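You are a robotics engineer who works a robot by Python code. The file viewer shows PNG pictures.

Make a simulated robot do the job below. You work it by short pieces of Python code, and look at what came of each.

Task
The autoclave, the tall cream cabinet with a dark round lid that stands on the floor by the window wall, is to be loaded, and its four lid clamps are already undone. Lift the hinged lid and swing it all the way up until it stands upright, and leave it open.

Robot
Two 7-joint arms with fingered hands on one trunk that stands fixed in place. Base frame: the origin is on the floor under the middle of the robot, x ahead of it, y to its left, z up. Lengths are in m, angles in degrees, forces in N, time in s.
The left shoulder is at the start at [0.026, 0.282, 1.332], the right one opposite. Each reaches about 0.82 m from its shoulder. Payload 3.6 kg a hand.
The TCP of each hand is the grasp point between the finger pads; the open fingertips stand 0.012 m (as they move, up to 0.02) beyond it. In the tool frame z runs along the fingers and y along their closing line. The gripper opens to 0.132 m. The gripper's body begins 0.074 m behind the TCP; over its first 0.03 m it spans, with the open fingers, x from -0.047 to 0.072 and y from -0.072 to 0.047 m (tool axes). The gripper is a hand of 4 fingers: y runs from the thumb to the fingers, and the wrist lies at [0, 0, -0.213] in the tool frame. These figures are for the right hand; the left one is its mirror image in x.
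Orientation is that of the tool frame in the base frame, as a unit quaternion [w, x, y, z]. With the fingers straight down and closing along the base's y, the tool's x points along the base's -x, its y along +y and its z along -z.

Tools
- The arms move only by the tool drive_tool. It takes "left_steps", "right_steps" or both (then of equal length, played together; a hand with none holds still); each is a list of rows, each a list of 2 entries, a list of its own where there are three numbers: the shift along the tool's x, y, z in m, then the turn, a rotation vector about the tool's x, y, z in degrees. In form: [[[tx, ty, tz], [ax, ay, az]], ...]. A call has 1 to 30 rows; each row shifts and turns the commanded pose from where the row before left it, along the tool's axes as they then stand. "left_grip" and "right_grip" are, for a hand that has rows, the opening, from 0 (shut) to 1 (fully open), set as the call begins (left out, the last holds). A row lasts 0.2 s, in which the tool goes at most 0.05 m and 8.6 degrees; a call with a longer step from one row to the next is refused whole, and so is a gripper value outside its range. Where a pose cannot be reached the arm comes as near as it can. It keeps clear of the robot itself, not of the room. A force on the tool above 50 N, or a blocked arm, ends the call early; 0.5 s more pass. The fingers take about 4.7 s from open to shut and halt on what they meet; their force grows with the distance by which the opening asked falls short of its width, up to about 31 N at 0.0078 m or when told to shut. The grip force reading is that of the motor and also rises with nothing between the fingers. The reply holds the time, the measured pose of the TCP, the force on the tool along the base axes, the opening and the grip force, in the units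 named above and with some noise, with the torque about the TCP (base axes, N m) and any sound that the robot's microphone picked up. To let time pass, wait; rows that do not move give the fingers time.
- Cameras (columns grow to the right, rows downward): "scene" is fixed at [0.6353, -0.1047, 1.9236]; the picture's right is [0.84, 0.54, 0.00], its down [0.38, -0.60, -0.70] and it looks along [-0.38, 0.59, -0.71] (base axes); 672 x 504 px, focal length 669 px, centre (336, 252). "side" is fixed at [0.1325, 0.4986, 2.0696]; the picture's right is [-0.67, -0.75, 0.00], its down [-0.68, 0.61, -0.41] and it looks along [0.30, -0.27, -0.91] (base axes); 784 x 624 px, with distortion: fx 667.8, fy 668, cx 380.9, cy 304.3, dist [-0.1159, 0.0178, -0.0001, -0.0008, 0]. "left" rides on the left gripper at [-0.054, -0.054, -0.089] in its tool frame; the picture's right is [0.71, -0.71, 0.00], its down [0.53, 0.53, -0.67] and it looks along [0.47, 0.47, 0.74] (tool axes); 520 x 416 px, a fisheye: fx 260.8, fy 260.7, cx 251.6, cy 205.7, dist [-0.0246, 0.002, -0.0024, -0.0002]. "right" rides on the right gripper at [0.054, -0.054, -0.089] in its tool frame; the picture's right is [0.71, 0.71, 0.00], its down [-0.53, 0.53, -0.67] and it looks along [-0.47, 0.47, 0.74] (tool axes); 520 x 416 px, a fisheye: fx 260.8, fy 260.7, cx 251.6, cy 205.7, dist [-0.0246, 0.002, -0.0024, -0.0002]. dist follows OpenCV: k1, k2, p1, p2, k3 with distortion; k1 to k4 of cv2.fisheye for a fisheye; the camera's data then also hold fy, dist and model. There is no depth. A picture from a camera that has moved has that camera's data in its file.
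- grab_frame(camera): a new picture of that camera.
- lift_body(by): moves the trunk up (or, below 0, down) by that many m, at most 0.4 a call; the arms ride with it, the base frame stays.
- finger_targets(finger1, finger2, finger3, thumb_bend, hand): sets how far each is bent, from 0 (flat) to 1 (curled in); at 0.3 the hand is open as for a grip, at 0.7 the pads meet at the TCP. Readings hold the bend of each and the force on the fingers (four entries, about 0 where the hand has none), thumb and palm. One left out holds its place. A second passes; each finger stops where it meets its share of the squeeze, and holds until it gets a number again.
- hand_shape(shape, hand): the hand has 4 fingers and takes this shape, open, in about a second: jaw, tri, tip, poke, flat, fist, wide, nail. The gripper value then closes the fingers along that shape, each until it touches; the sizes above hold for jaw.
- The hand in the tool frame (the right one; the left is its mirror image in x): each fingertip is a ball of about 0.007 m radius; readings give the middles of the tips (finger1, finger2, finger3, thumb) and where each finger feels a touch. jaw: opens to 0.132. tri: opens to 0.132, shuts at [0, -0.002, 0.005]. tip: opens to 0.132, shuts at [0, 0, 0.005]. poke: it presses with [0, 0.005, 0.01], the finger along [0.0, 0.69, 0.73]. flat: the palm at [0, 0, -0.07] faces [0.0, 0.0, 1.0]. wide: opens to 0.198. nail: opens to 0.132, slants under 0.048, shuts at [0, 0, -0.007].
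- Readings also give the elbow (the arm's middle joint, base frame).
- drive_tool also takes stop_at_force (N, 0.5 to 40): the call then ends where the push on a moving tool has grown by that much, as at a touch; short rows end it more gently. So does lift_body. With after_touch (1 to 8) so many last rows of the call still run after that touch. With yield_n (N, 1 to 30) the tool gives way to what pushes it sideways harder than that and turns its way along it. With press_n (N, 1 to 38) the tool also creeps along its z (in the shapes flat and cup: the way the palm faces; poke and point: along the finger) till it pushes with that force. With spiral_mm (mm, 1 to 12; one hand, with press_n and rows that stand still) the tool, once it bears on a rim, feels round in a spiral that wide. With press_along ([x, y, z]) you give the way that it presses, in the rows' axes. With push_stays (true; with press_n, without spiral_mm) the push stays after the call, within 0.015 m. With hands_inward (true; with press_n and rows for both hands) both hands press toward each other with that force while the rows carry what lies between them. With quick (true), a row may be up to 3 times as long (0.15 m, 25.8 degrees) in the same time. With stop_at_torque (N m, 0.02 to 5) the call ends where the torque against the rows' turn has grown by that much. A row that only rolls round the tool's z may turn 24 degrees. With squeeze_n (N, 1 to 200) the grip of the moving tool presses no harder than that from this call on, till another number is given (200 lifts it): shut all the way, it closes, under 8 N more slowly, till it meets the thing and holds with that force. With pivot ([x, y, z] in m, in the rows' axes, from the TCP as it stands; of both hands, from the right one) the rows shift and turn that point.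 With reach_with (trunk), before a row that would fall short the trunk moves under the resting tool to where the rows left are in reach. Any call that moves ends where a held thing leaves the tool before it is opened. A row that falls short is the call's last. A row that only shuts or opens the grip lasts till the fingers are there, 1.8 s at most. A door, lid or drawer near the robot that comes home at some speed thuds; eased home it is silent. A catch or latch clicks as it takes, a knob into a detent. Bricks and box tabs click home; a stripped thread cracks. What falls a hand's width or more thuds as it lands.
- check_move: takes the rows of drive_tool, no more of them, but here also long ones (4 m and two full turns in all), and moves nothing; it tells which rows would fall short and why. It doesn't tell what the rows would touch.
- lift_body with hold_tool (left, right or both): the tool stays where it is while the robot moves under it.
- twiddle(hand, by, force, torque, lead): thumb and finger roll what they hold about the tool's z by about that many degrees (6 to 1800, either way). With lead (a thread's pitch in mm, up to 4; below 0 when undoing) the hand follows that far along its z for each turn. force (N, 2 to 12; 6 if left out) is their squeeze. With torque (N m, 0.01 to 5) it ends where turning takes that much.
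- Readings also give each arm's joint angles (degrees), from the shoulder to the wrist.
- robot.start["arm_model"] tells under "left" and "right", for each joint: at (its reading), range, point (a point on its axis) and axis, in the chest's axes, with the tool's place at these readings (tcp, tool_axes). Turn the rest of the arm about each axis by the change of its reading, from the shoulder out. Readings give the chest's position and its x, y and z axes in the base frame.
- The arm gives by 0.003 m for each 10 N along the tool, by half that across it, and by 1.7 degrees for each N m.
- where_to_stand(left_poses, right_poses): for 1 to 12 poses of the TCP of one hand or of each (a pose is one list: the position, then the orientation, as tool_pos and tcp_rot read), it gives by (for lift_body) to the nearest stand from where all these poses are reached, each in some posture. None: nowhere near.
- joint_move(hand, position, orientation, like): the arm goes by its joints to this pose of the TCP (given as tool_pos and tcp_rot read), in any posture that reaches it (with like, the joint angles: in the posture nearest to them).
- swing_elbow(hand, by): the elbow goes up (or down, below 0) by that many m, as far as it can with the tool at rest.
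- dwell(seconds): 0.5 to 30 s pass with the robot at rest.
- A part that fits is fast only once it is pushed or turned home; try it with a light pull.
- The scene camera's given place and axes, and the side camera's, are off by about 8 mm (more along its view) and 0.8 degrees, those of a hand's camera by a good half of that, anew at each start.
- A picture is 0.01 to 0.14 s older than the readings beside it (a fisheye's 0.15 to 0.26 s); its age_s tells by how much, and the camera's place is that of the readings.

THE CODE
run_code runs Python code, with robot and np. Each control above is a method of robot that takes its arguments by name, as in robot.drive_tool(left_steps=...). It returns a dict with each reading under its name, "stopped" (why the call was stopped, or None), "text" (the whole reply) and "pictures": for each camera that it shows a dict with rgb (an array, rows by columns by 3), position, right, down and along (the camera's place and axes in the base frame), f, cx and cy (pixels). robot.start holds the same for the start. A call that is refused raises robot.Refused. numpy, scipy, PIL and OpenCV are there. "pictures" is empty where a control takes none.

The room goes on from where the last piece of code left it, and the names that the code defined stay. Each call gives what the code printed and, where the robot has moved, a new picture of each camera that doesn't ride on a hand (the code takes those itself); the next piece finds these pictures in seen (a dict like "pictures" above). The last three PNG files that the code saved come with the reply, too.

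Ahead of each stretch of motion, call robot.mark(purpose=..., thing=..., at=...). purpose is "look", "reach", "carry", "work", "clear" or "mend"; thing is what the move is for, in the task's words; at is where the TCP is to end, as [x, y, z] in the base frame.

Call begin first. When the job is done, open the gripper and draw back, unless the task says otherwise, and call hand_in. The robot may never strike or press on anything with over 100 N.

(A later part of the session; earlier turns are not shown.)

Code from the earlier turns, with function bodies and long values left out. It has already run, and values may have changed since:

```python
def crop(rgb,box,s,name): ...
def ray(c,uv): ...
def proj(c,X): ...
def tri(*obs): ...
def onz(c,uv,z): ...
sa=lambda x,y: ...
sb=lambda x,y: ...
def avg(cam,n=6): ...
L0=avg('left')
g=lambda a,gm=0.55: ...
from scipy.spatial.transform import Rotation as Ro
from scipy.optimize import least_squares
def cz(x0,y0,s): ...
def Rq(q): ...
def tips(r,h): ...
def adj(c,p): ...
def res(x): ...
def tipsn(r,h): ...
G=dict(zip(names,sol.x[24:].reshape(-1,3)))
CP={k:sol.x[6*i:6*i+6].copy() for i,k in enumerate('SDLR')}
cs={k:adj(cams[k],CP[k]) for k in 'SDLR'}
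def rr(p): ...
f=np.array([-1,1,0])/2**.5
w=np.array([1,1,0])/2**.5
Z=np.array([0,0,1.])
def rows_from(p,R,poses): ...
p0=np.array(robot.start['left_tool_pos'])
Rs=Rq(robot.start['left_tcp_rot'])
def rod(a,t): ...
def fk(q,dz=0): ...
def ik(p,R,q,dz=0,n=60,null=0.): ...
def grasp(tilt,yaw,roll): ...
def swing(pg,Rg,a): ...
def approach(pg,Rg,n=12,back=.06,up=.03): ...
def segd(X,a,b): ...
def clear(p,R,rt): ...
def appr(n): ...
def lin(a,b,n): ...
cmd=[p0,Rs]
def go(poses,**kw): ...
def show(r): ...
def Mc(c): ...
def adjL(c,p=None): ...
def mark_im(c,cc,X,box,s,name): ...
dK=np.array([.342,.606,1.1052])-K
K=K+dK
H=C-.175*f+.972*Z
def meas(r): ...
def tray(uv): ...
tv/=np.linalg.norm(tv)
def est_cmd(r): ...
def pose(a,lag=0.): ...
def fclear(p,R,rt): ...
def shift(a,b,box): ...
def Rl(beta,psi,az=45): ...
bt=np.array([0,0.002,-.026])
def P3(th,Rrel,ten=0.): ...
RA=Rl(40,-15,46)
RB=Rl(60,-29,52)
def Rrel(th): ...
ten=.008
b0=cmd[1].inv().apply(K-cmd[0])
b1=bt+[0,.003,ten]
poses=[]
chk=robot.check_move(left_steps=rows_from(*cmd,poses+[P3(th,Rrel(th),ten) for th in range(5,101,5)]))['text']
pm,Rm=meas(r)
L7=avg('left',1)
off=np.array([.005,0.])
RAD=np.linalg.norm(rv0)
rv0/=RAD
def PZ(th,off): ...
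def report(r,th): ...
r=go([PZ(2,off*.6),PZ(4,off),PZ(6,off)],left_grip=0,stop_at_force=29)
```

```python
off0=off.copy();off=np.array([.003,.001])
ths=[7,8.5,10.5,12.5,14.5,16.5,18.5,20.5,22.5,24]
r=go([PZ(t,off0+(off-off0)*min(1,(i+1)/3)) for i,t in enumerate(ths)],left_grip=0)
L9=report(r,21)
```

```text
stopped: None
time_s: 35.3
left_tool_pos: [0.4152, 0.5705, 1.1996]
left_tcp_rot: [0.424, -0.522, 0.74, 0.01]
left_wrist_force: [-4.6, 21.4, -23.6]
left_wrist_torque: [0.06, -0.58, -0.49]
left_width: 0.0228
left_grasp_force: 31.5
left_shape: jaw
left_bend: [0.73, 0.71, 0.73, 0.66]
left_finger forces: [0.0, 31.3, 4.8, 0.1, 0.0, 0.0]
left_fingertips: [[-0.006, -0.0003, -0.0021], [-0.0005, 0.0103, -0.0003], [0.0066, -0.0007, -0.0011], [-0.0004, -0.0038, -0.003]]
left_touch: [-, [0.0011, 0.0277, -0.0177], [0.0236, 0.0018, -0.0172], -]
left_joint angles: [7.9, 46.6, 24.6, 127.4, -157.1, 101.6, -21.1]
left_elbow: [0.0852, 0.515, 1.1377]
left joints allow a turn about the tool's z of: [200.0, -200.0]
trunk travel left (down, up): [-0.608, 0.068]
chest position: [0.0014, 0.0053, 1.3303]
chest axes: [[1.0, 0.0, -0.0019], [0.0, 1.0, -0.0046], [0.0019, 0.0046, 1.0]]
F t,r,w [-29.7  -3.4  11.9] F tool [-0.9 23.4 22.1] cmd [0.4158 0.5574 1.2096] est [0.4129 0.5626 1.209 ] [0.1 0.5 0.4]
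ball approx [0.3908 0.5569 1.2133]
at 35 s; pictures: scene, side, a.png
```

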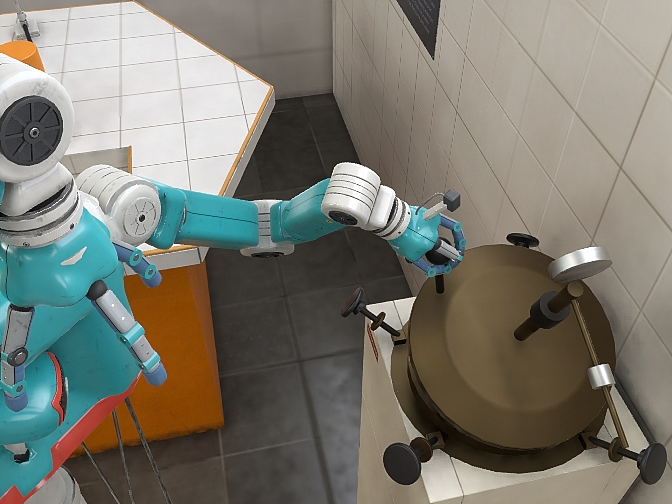

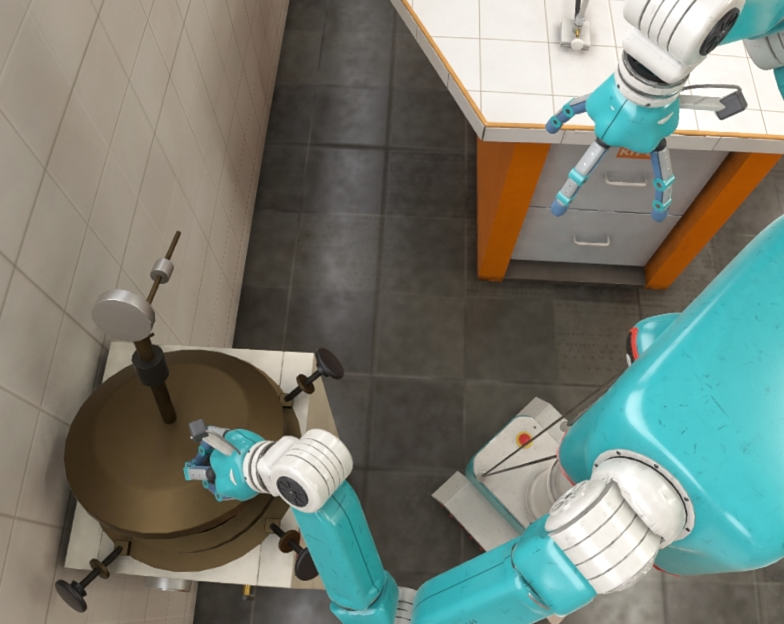

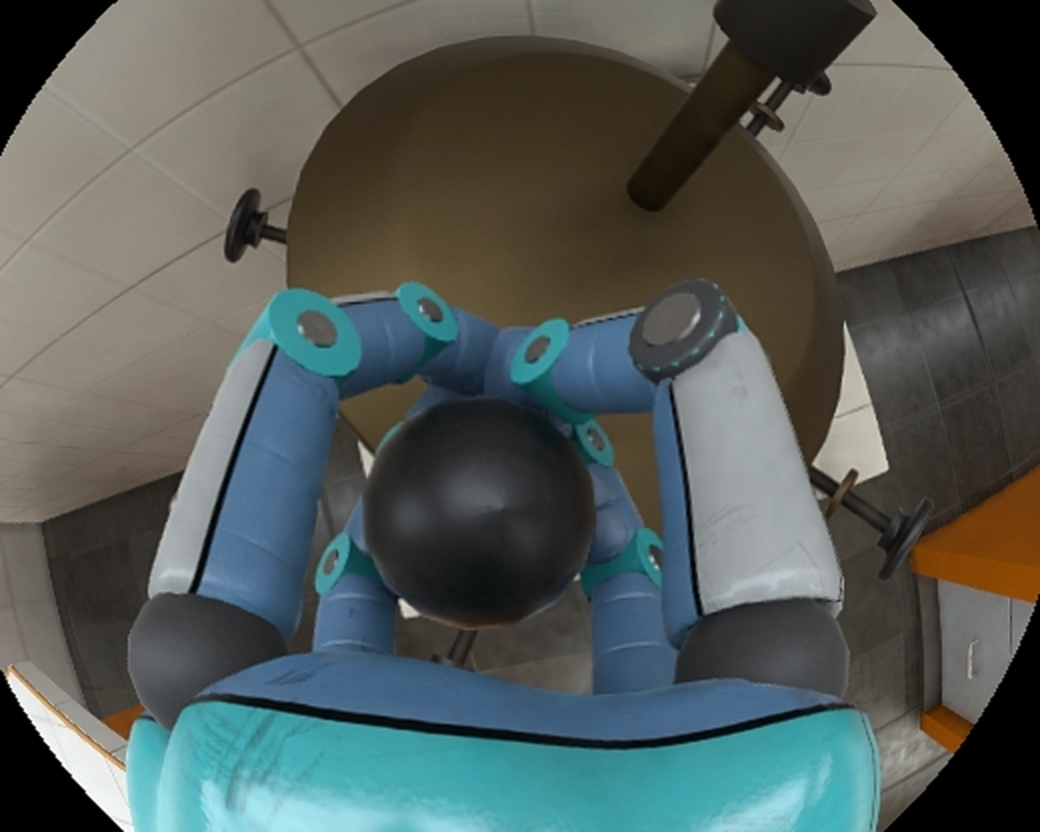

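```python
ob={'lever tip':((625,446),(178,233)),'weight':((600.5,376),(162,270)),'stem base':((521,335),(170,417)),'gauge':((581,264),(123,316))}
def fit(ob,free=True,th0=21):
    def rs_(x):
        Hh=H-dK+(x[1]*f+x[2]*Z if free else 0);Rr=Ro.from_rotvec(w*np.radians(x[0]));o=[]
        for n,(a,b_) in ob.items():
            X=Hh+Rr.apply(G[n]-Hh)
            if a:o+=list(proj(cs['S'],X)[0]-a)
            if b_:o+=list(proj(cs['D'],X)[0]-b_)
        return o
    s=least_squares(rs_,[th0,0,0],x_scale=[1,.01,.01]);return s.x,np.abs(s.fun).max()
print(fit(ob))
for (be,ps,az) in((40,-15,46),(42,-25,50),(45,-35,54),(50,-40,58),(55,-40,60),(60,-29,58)):
    RBt=Rl(be,ps,az);l=RBt.inv().apply(-tv)
    def Rrel(th,RBt=RBt):
        s=np.clip((th-15)/60,0,9/60);Ra=Ro.from_rotvec((RB*RA.inv()).as_rotvec()*s)*RA
        s=np.clip((th-24)/66,0,1);return Ro.from_rotvec((RBt*Ra.inv()).as_rotvec()*s)*Ra
    ths=list(range(30,106,5))
    print(be,ps,az,'alpha',round(np.degrees(np.arccos(l[2]))),'az',round(np.degrees(np.arctan2(l[1],l[0]))),robot.check_move(left_steps=rows_from(*cmd,[PZ(t,off) for t in ths]))['text'][:150])
print(list(enumerate(ths,1)))
```

```text
(array([20.9762, -0.0121, -0.0013]), np.float64(2.101581377365278))
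40 -15 46 alpha 67 az 86 left hand would fall short: row 13, 14, 15, 16 (row 13: the arm is stretched; short by 0.018 m and 3.0 degrees; no clear posture reaches the last pose
42 -25 50 alpha 72 az 84 left hand would fall short: row 13, 14, 15, 16 (row 13: the arm is stretched; short by 0.011 m and 2.0 degrees; no clear posture reaches the last pose
45 -35 54 alpha 78 az 81 left hand would fall short: row 13, 14, 15, 16 (row 13: the arm is stretched; short by 0.005 m and 1.0 degrees; no clear posture reaches the last pose
50 -40 58 alpha 85 az 82 left hand would fall short: row 14, 15, 16 (row 14: the arm is stretched; short by 0.021 m and 3.0 degrees; no clear posture reaches the last pose fro
55 -40 60 alpha 89 az 84 left hand would fall short: row 14, 15, 16 (row 14: the arm is stretched; short by 0.006 m and 1.0 degrees; no clear posture reaches the last pose fro
60 -29 58 alpha 89 az 88 left hand would fall short: row 15, 16 (row 15: the arm is stretched; short by 0.012 m and 2.0 degrees; no clear posture reaches the last pose from he
[(1, 30), (2, 35), (3, 40), (4, 45), (5, 50), (6, 55), (7, 60), (8, 65), (9, 70), (10, 75), (11, 80), (12, 85), (13, 90), (14, 95), (15, 100), (16, 105)]
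at 35 s; pictures: scene, side
```

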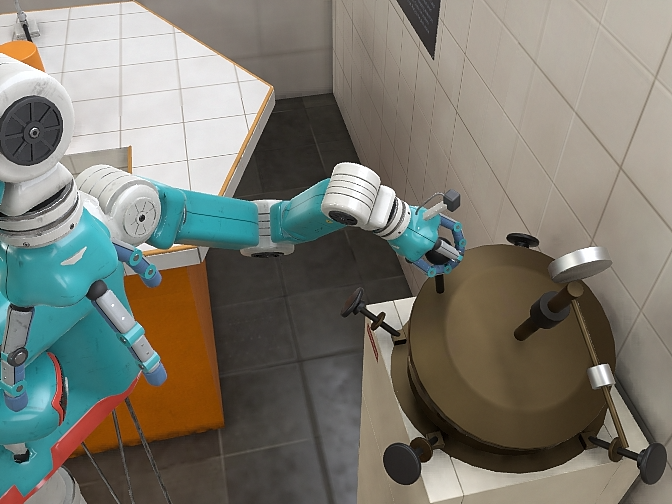

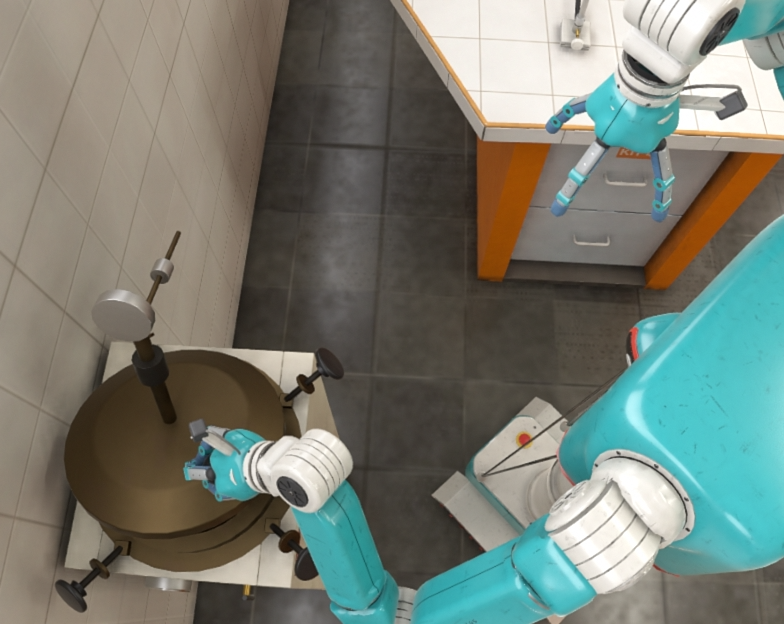

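```python
R24=Ro.from_rotvec((RB*RA.inv()).as_rotvec()*9/60)*RA
RE=Rl(62,-29,58)
def Rrel(th):
    s=np.interp(th,[24,52,75,98],[0,.15,.45,1]);return Ro.from_rotvec((RE*R24.inv()).as_rotvec()*s)*R24
ths=[25.2,27]+list(np.arange(29.5,50,2.5))+[51.5,53]
off0=off.copy();off=np.array([.003,.004])
poses=[PZ(t,off0+(off-off0)*(t-24)/29) for t in ths]
chk=robot.check_move(left_steps=rows_from(*cmd,poses+[PZ(t,off) for t in range(55,96,5)]))['text'];print(chk[:200])
if 'every row' in chk:
    r=go(poses,left_grip=0)
    L9=report(r,50)
```

```text
every row is in reach
left fingertips at the last pose, as now bent (base frame): [[0.692, 0.29, 1.262], [0.683, 0.296, 1.262], [0.684, 0.29, 1.253], [0.69, 0.286, 1.256]]
stopped: None
time_s: 38.4
left_tool_pos: [0.5151, 0.4717, 1.2851]
left_tcp_rot: [0.39, -0.421, 0.791, 0.21]
left_wrist_force: [-11.3, 20.8, -6.9]
left_wrist_torque: [-0.03, -0.19, -0.5]
left_width: 0.0228
left_grasp_force: 31.2
left_shape: jaw
left_bend: [0.73, 0.72, 0.73, 0.66]
left_finger forces: [0.1, 25.4, 4.7, 0.0, 0.1, 0.0]
left_fingertips: [[-0.006, -0.0003, -0.0021], [-0.0005, 0.0103, -0.0003], [0.0066, -0.0007, -0.0011], [-0.0004, -0.0038, -0.003]]
left_touch: [-, [0.0014, 0.0273, -0.0171], [0.023, 0.0018, -0.0175], -]
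left_joint angles: [63.6, 70.6, -43.6, 109.7, -141.0, 113.6, -1.2]
left_elbow: [0.232, 0.5259, 1.3417]
left joints allow a turn about the tool's z of: [190.0, -170.0]
trunk travel left (down, up): [-0.608, 0.068]
chest position: [-0.0015, 0.005, 1.3283]
chest axes: [[1.0, 0.0001, -0.0004], [-0.0001, 1.0, -0.0039], [0.0004, 0.0039, 1.0]]
F t,r,w [-23.7  -0.2   6.7] F tool [-1.1 20.9 13. ] cmd [0.5171 0.4564 1.2895] est [0.5165 0.4644 1.2888] [0.1 0.3 0.7]
ball approx [0.4947 0.4538 1.3002]
at 38 s; pictures: scene, side, a.png
```

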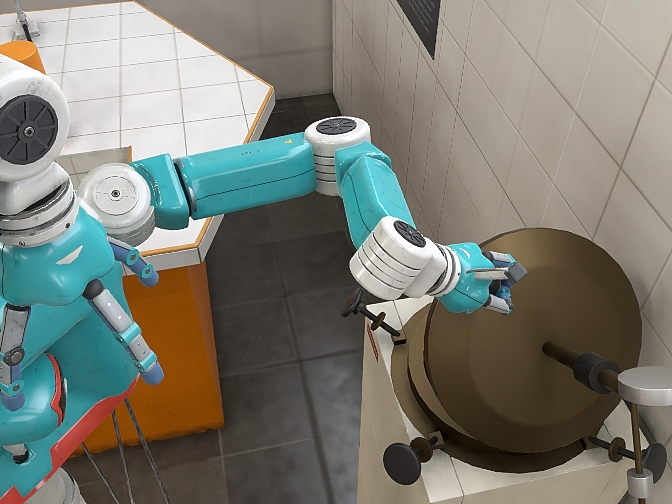

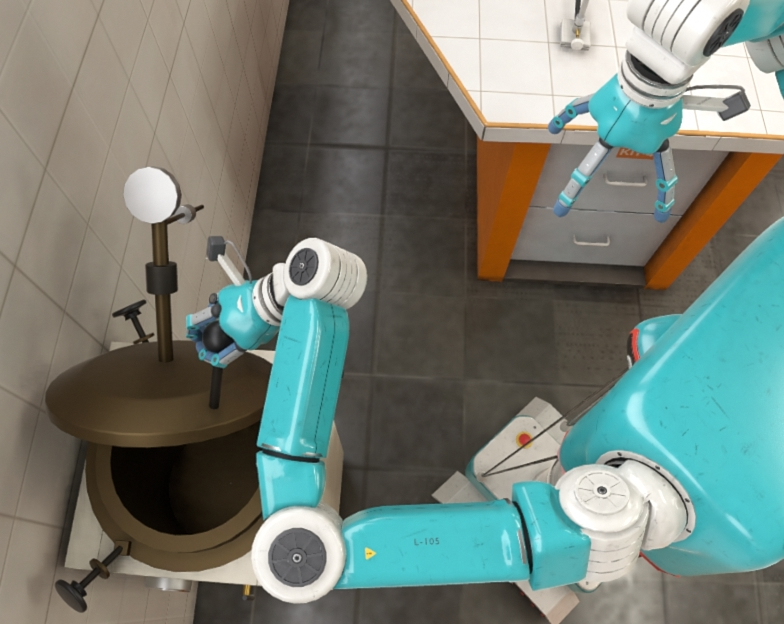

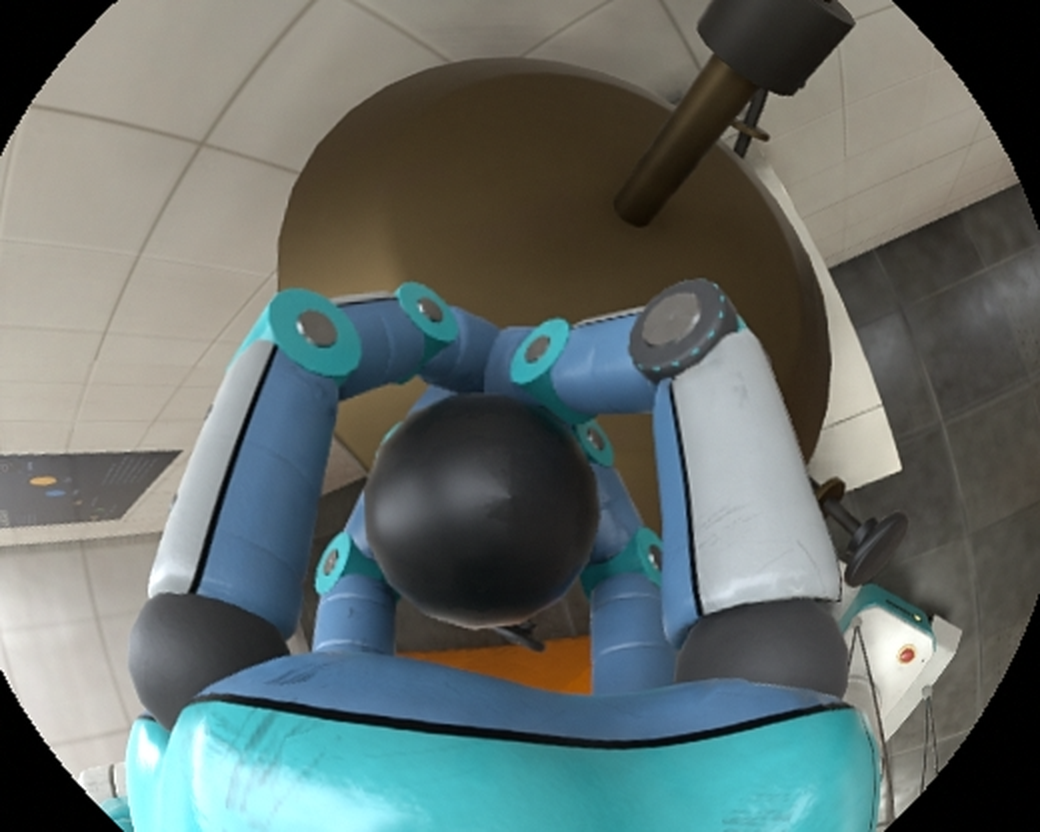

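```python
print(fit({'weight':((639,483),(186,213)),'stem base':((549,349),(166,357)),'gauge':(None,(152,195))},th0=50))
ths=[54.2,56]+list(np.arange(58.5,76.1,2.5))+[77.7,79]
off0=off.copy();off=np.array([.000,.0075])
r=go([PZ(t,off0+(off-off0)*np.array([min(1,(t-53)/10),(t-53)/26])) for t in ths],left_grip=0)
L9=report(r,76)
```

```text
(array([49.5624, -0.0102, -0.0019]), np.float64(4.696773768954301))
stopped: None
time_s: 41.2
left_tool_pos: [0.6233, 0.3617, 1.295]
left_tcp_rot: [0.356, -0.296, 0.817, 0.343]
left_wrist_force: [-5.7, 17.7, 3.0]
left_wrist_torque: [-0.15, 0.04, -0.33]
left_width: 0.0185
left_grasp_force: 31.3
left_shape: jaw
left_bend: [0.73, 0.72, 0.72, 0.67]
left_finger forces: [0.0, 24.2, 2.9, 0.0, 1.4, 0.0]
left_fingertips: [[-0.0056, 0.0004, -0.0002], [0.0006, 0.0071, -0.0013], [0.0054, -0.0004, 0.0008], [-0.0008, -0.0038, -0.0025]]
left_touch: [-, [0.0006, 0.0247, -0.0166], [0.0219, 0.0015, -0.0181], [0.0014, -0.0121, -0.0181]]
left_joint angles: [98.9, 46.1, -91.0, 75.0, -127.6, 103.2, -7.2]
left_elbow: [0.322, 0.381, 1.435]
left joints allow a turn about the tool's z of: [170.0, -190.0]
trunk travel left (down, up): [-0.608, 0.068]
chest position: [0.0001, 0.0029, 1.3294]
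chest axes: [[1.0, 0.0001, -0.0008], [-0.0001, 1.0, -0.0025], [0.0008, 0.0025, 1.0]]
F t,r,w [-16.8   0.2   8.5] F tool [-3.3 15.6 10. ] cmd [0.6214 0.348  1.2942] est [0.6238 0.3554 1.2955] [0.3 0.2 0.8]
ball approx [0.6046 0.3417 1.3096]
at 41 s; pictures: scene, side, a.png
```

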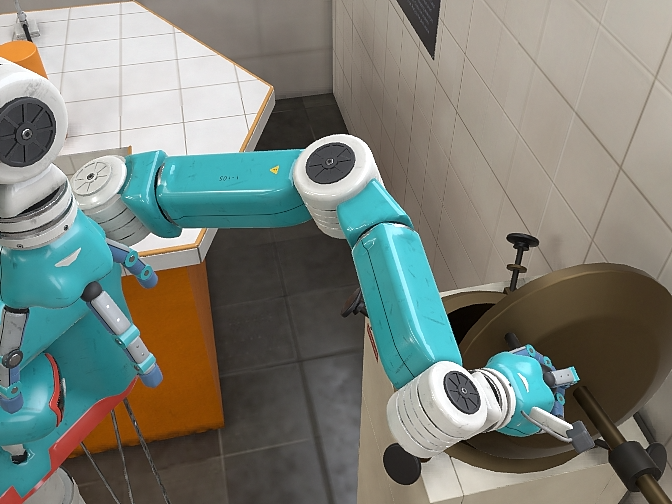

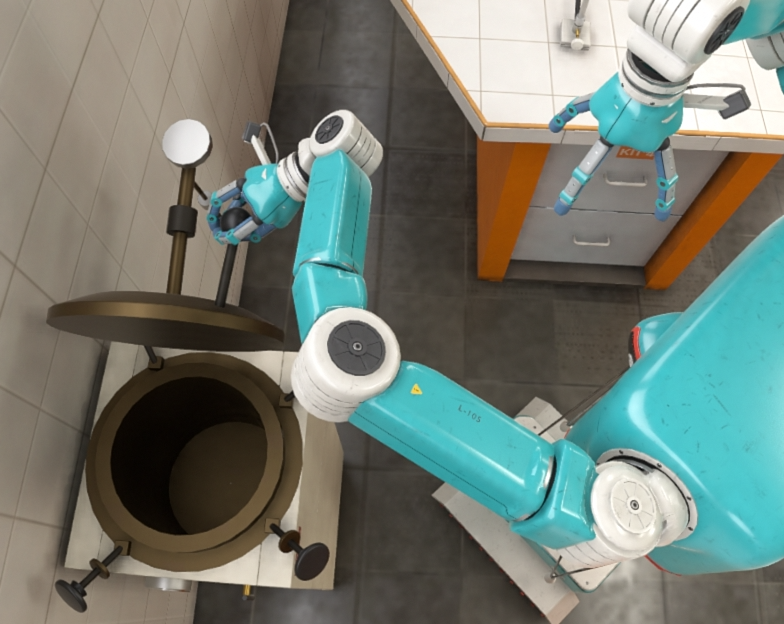

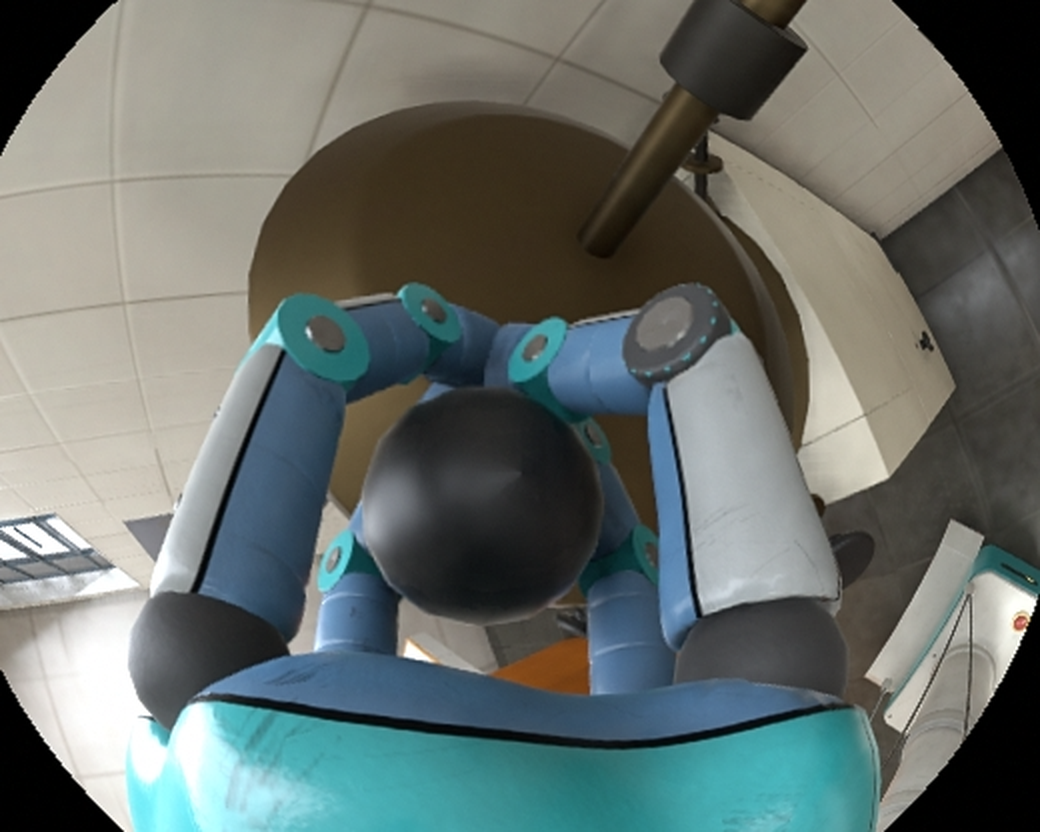

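```python
print(fit({'gauge':(None,(187,144)),'knob':(None,(235,222))},free=False,th0=76))
R79=Rrel(79)
for be,ps,az,tE in((76,-22,60,108),(82,-20,60,110),(88,-18,60,112)):
    RE2=Rl(be,ps,az);l=RE2.inv().apply(-tv)
    def Rrel(th,RE2=RE2,tE=tE):
        s=np.interp(th,[79,tE],[0,1]);return Ro.from_rotvec((RE2*R79.inv()).as_rotvec()*s)*R79
    ths=list(range(82,tE+1,2))
    print(be,'alpha',round(np.degrees(np.arccos(l[2]))),'az',round(np.degrees(np.arctan2(l[1],l[0]))),robot.check_move(left_steps=rows_from(*cmd,[PZ(t,off+np.array([-.002,.004])*(t-79)/25) for t in ths]))['text'][:150])
print(list(enumerate(ths,1)))
```

```text
(array([78.8728,  0.    ,  0.    ]), np.float64(5.24417656497377))
76 alpha 100 az 94 left hand would fall short: row 14 (row 14: the arm is stretched; short by 0.006 m and 1.0 degrees; the last pose is in reach with the trunk moved by 
82 alpha 103 az 95 every row is in reach
left fingertips at the last pose, as now bent (base frame): [[0.747, 0.23, 1.216], [0.74, 0.236, 1.217], [0.74, 0.232, 1.208], [
88 alpha 107 az 97 every row is in reach
left fingertips at the last pose, as now bent (base frame): [[0.754, 0.222, 1.208], [0.747, 0.228, 1.209], [0.747, 0.225, 1.2], 
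[(1, 82), (2, 84), (3, 86), (4, 88), (5, 90), (6, 92), (7, 94), (8, 96), (9, 98), (10, 100), (11, 102), (12, 104), (13, 106), (14, 108), (15, 110), (16, 112)]
at 41 s; pictures: scene, side
```

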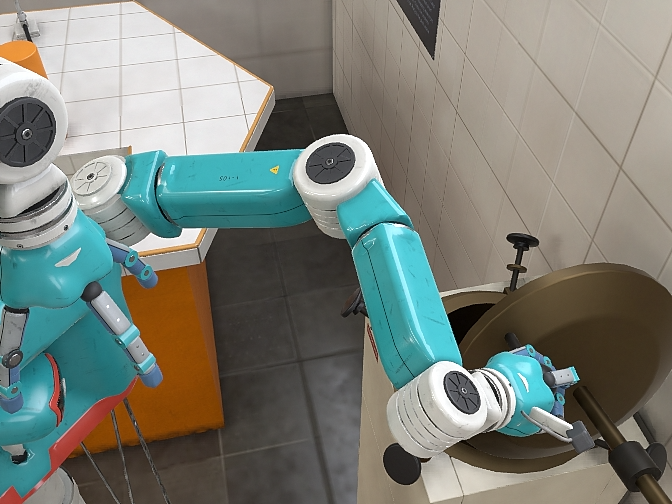

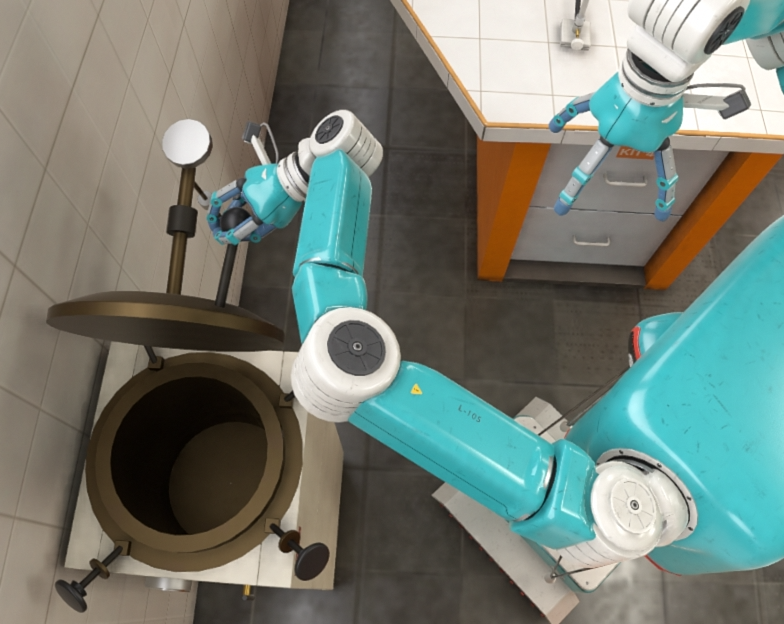

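```python
RE2=Rl(76,-22,60)
def Rrel(th):
    s=np.interp(th,[79,94,108],[0,.42,1]);return Ro.from_rotvec((RE2*R79.inv()).as_rotvec()*s)*R79
offf=lambda t:off+np.array([-.002,.003])*(t-79)/25
ths=[81.5,84,86.5,89,91.5,94]
r=go([PZ(t,offf(t)) for t in ths],left_grip=0,stop_at_force=10)
L9=report(r,90)
```

```text
stopped: stopped in row 6 (left hand): the force on the tool changed by as much as was asked; the commanded pose now lies on the row's line, as far along as the tool got
time_s: 44.9
left_tool_pos: [0.6697, 0.3225, 1.2783]
left_tcp_rot: [0.371, -0.234, 0.815, 0.38]
left_wrist_force: [-2.2, 7.3, 1.5]
left_wrist_torque: [-0.17, -0.03, -0.18]
left_width: 0.0179
left_grasp_force: 31.0
left_shape: jaw
left_bend: [0.73, 0.73, 0.72, 0.67]
left_finger forces: [0.0, 7.7, 0.6, 0.1, 0.1, 0.0]
left_fingertips: [[-0.0056, 0.0004, -0.0002], [-0.0001, 0.0065, -0.0004], [0.0054, -0.0004, 0.0008], [-0.0008, -0.0038, -0.0025]]
left_touch: [-, [0.0012, 0.0252, -0.0211], [0.022, 0.0022, -0.0218], -]
left_joint angles: [98.3, 33.0, -95.0, 57.9, -131.2, 97.1, -15.6]
left_elbow: [0.3441, 0.3184, 1.4123]
left joints allow a turn about the tool's z of: [160.0, -200.0]
trunk travel left (down, up): [-0.608, 0.068]
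chest position: [-0.0002, 0.0018, 1.3302]
chest axes: [[1.0, 0.0002, -0.0007], [-0.0002, 1.0, -0.0016], [0.0007, 0.0016, 1.0]]
stopped in row 6 (left hand): the force on the tool changed by as much as was asked; the commanded pose now lies on the row's line, as far along as the tool got
F t,r,w [-6.8 -1.3  3.6] F tool [-0.5  6.5  4.2] cmd [0.681  0.2877 1.2663] est [0.6698 0.3198 1.2784] [-2.  -1.3  3. ]
ball approx [0.6498 0.3026 1.2914]
at 46 s; pictures: scene, side, a.png
```

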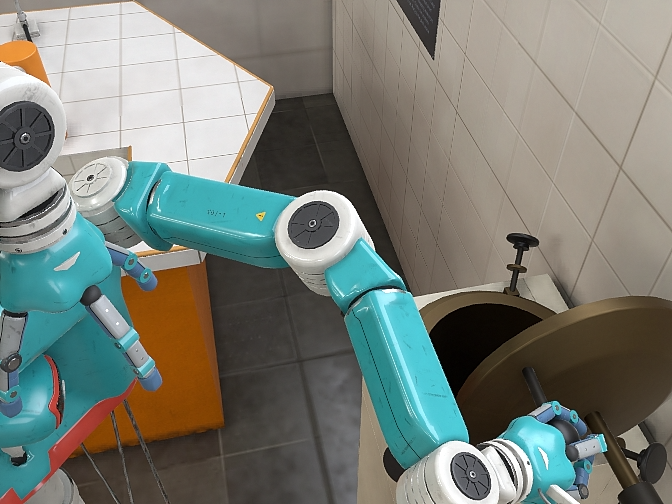

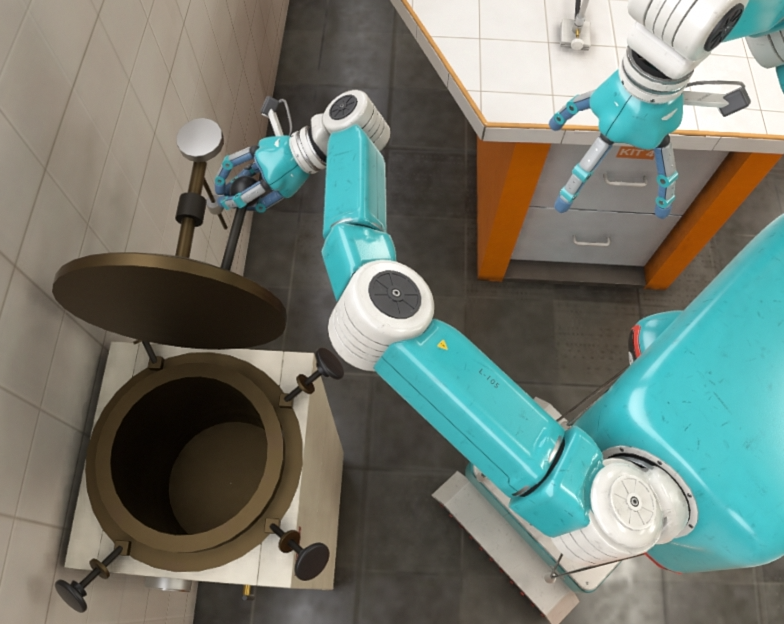

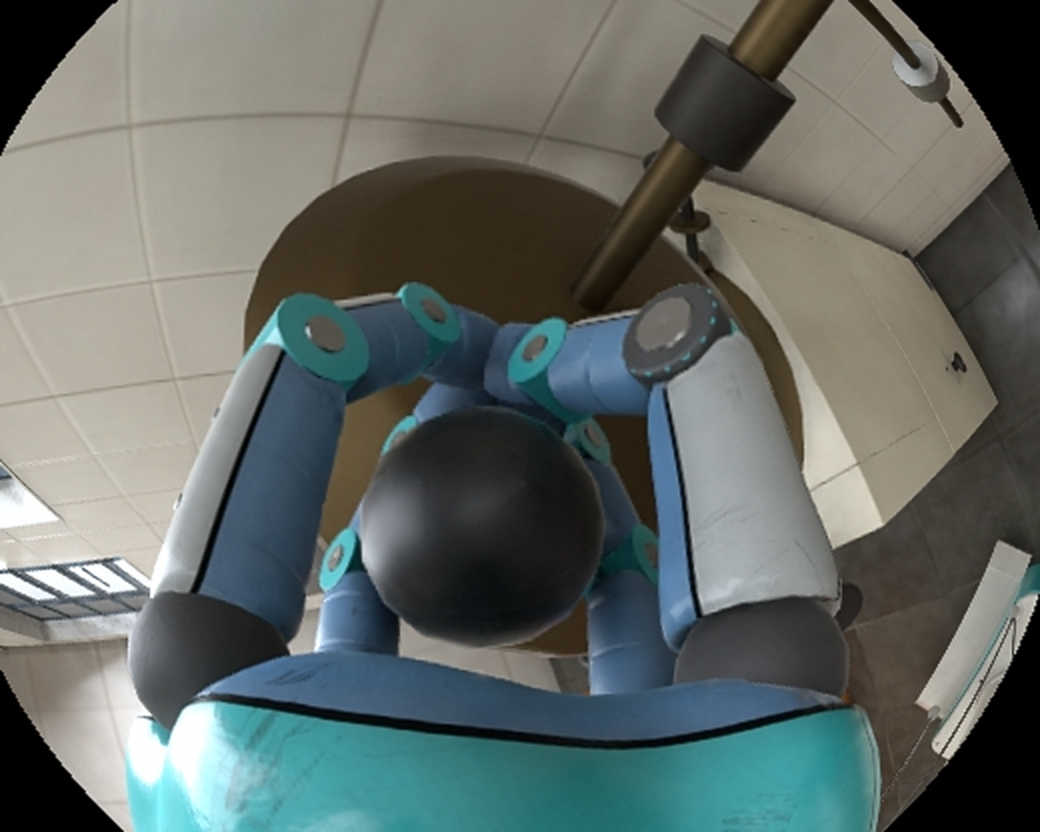

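```python
D2=avg('side',3);S2=avg('scene',3);R2=avg('right',3)
crop(g(D2['rgb'],.7),(40,100,320,380),4,'a.png')
crop(g(R2['rgb'],.7),(150,140,400,320),4,'b.png')
crop(g(S2['rgb'],.7),(420,270,672,504),4,'c.png')
```

```text
at 52 s; pictures: a.png, b.png, c.png
```

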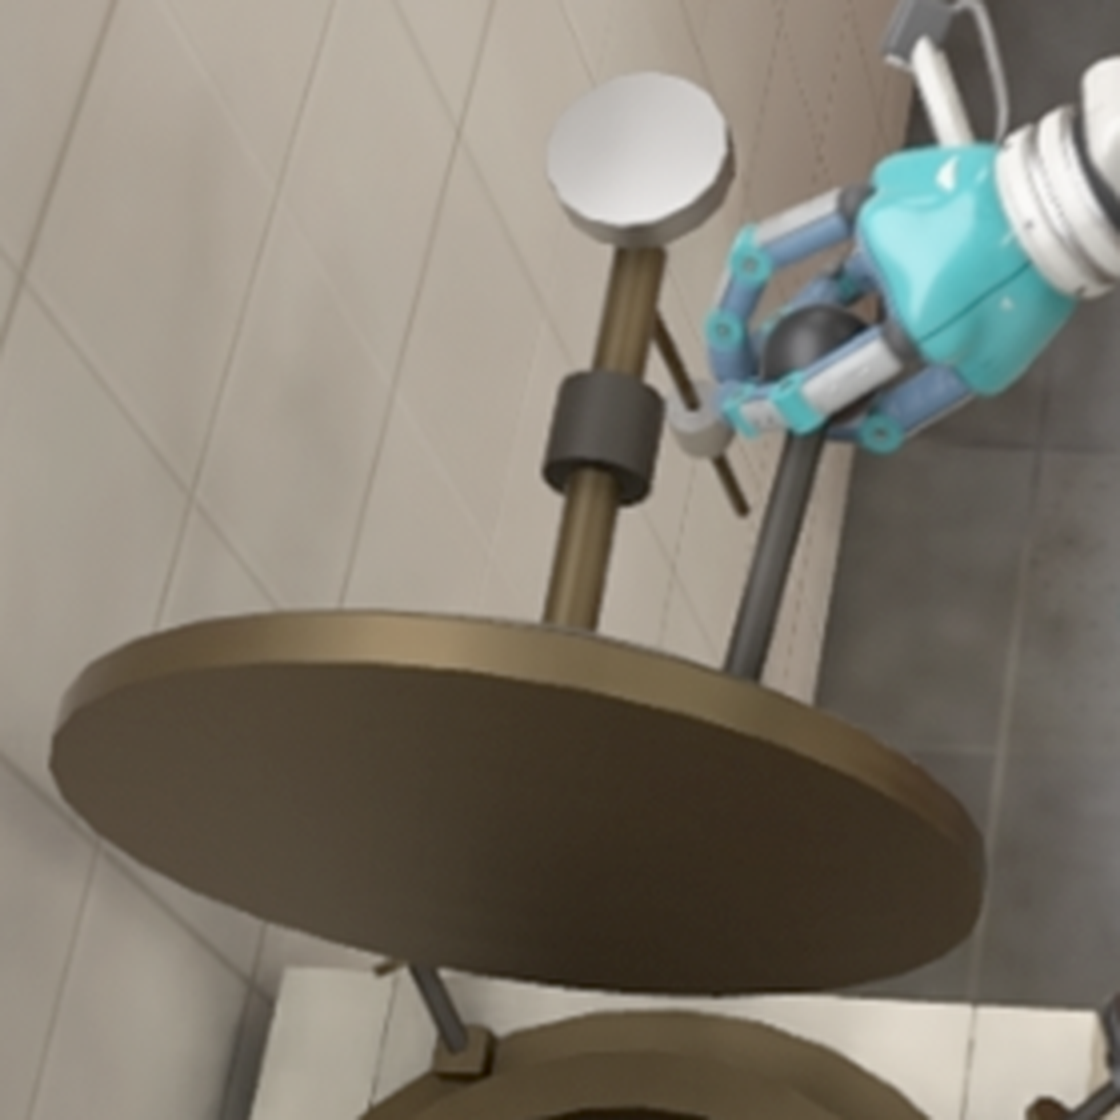

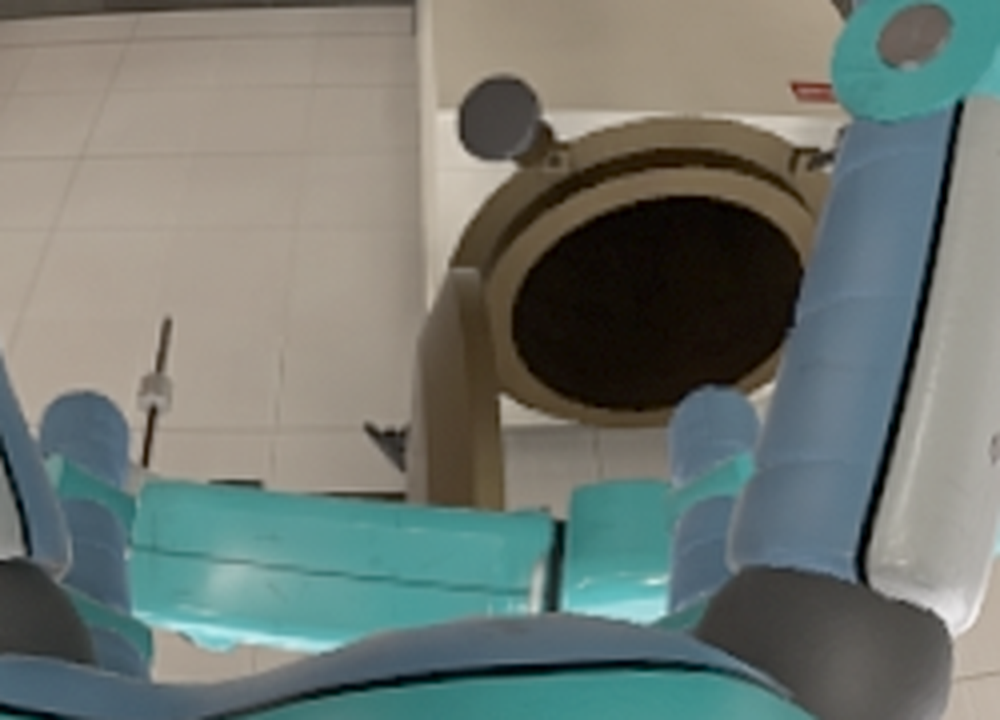

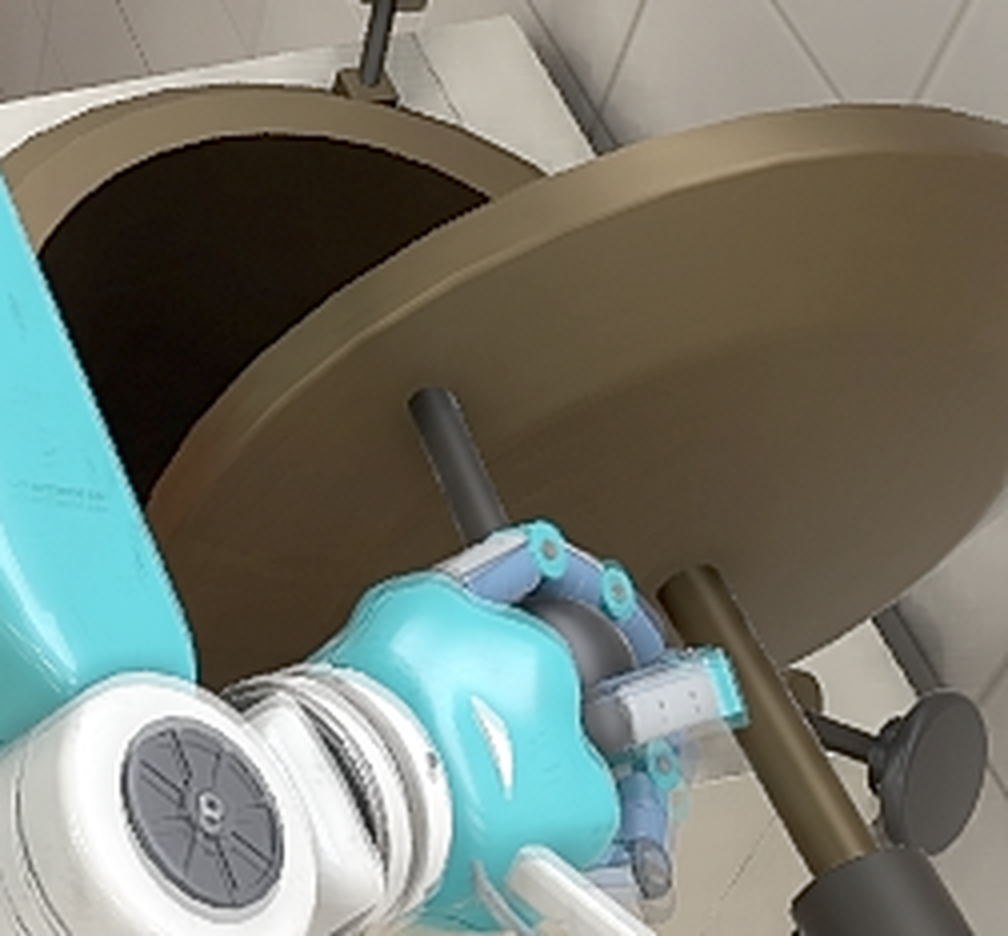

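```python
da=cz(40,100,4);rb=cz(150,140,4);sc=cz(420,270,4)
Rc=adj(R2,CP['R'])
ob2=[('gauge',cs['D'],da(641,160)),('lever tip',cs['D'],da(744,514)),('weight',cs['D'],da(700,421)),('knob',cs['D'],da(823,364)),('lever tip',Rc,rb(168,317)),('weight',Rc,rb(155,391)),('stem base',cs['S'],sc(690,588)),('knobbase',cs['S'],sc(431,401))]
def rs_(x):
    Hh=H-dK+x[1]*f+x[2]*Z;Rr=Ro.from_rotvec(w*np.radians(x[0]))
    return np.concatenate([proj(c,Hh+Rr.apply(G[n]-Hh))[0]-uv for n,c,uv in ob2])
s=least_squares(rs_,[87,0,0],x_scale=[1,.01,.01]);print(s.x,s.fun.round(1))
r=robot.grab_frame(camera='left');show(r)
crop(r['pictures']['left']['rgb'],(0,0,520,416),2,'a.png')
```

```text
[88.3538 -0.0086  0.005 ] [ 1.4 -0.5 -0.4 -0.8  0.4 -0.2  1.4 -0.  -0.2  1.2 -0.2  1.1 -2.  -4.3
 -0.6  3.9]
stopped: None
taken
at 54 s; pictures: a.png
```

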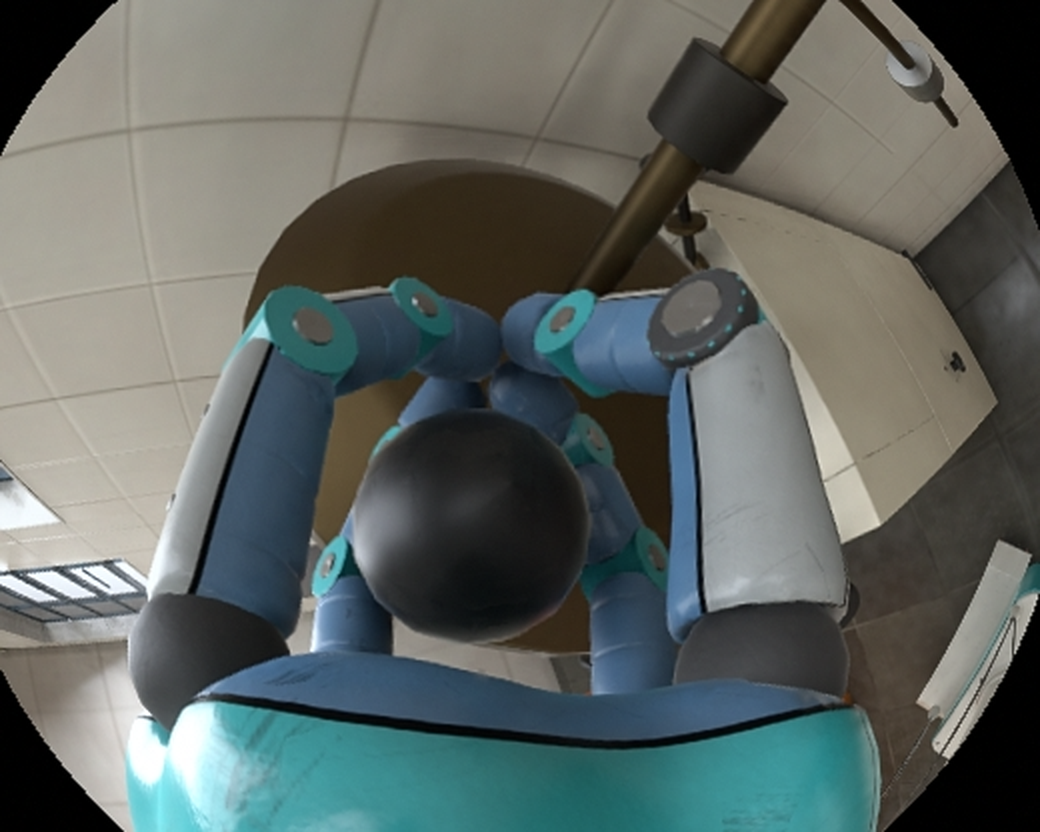

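```python
cL=r['pictures']['left'];Rm=Ro.from_matrix(Mc(cL)@Mc(L0).T)*Rs;pm=cL['position']-Rm.apply(Rs.inv().apply(L0['position']-p0));print(pm)
cmd[:]=[pm,Rm]
t88=Ro.from_rotvec(w*np.radians(89)).apply(tv)
before=robot.grab_frame(camera='side')['pictures']['side']['rgb']
r=go(lin((pm,Rm),(pm+.018*t88-.005*w,Ro.from_rotvec(w*np.radians(1.5))*Rm),5),left_grip=0,stop_at_force=24)
L9=report(r,89)
after=robot.grab_frame(camera='side')['pictures']['side']['rgb']
print('rim shift px',shift(before,after,(60,240,170,290)),'gauge',shift(before,after,(172,112,226,150)))
```

```text
[0.6736 0.3153 1.2773]
stopped: None
time_s: 58.0
left_tool_pos: [0.6769, 0.3109, 1.2733]
left_tcp_rot: [0.363, -0.227, 0.817, 0.386]
left_wrist_force: [-7.3, 16.4, 6.7]
left_wrist_torque: [-0.47, 0.03, -0.62]
left_width: 0.0253
left_grasp_force: 29.1
left_shape: jaw
left_bend: [0.68, 0.57, 0.69, 0.64]
left_finger forces: [0.1, 19.0, 0.0, 0.1, 0.1, 0.1]
left_fingertips: [[-0.0119, 0.0, 0.0017], [-0.0006, 0.0276, 0.0058], [0.011, 0.0004, 0.002], [-0.0003, -0.0126, 0.003]]
left_touch: [-, [0.0012, 0.0421, -0.0243], -, -]
left_joint angles: [97.9, 29.0, -95.2, 51.7, -131.0, 96.0, -18.4]
left_elbow: [0.3512, 0.2946, 1.4019]
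left joints allow a turn about the tool's z of: [160.0, -200.0]
trunk travel left (down, up): [-0.608, 0.068]
chest position: [-0.0001, 0.0023, 1.331]
chest axes: [[1.0, 0.0, -0.0005], [0.0, 1.0, -0.0022], [0.0005, 0.0022, 1.0]]
F t,r,w [-18.   -0.2   6.4] F tool [-2.  17.7  7.1] cmd [0.6818 0.3    1.2704] est [0.678  0.3054 1.2724] [-0.8  0.1  0. ]
ball approx [0.6573 0.2909 1.2866]
rim shift px [0.0103 0.0097] gauge [-0.0009  0.0029]
at 60 s; pictures: scene, side, a.png
```

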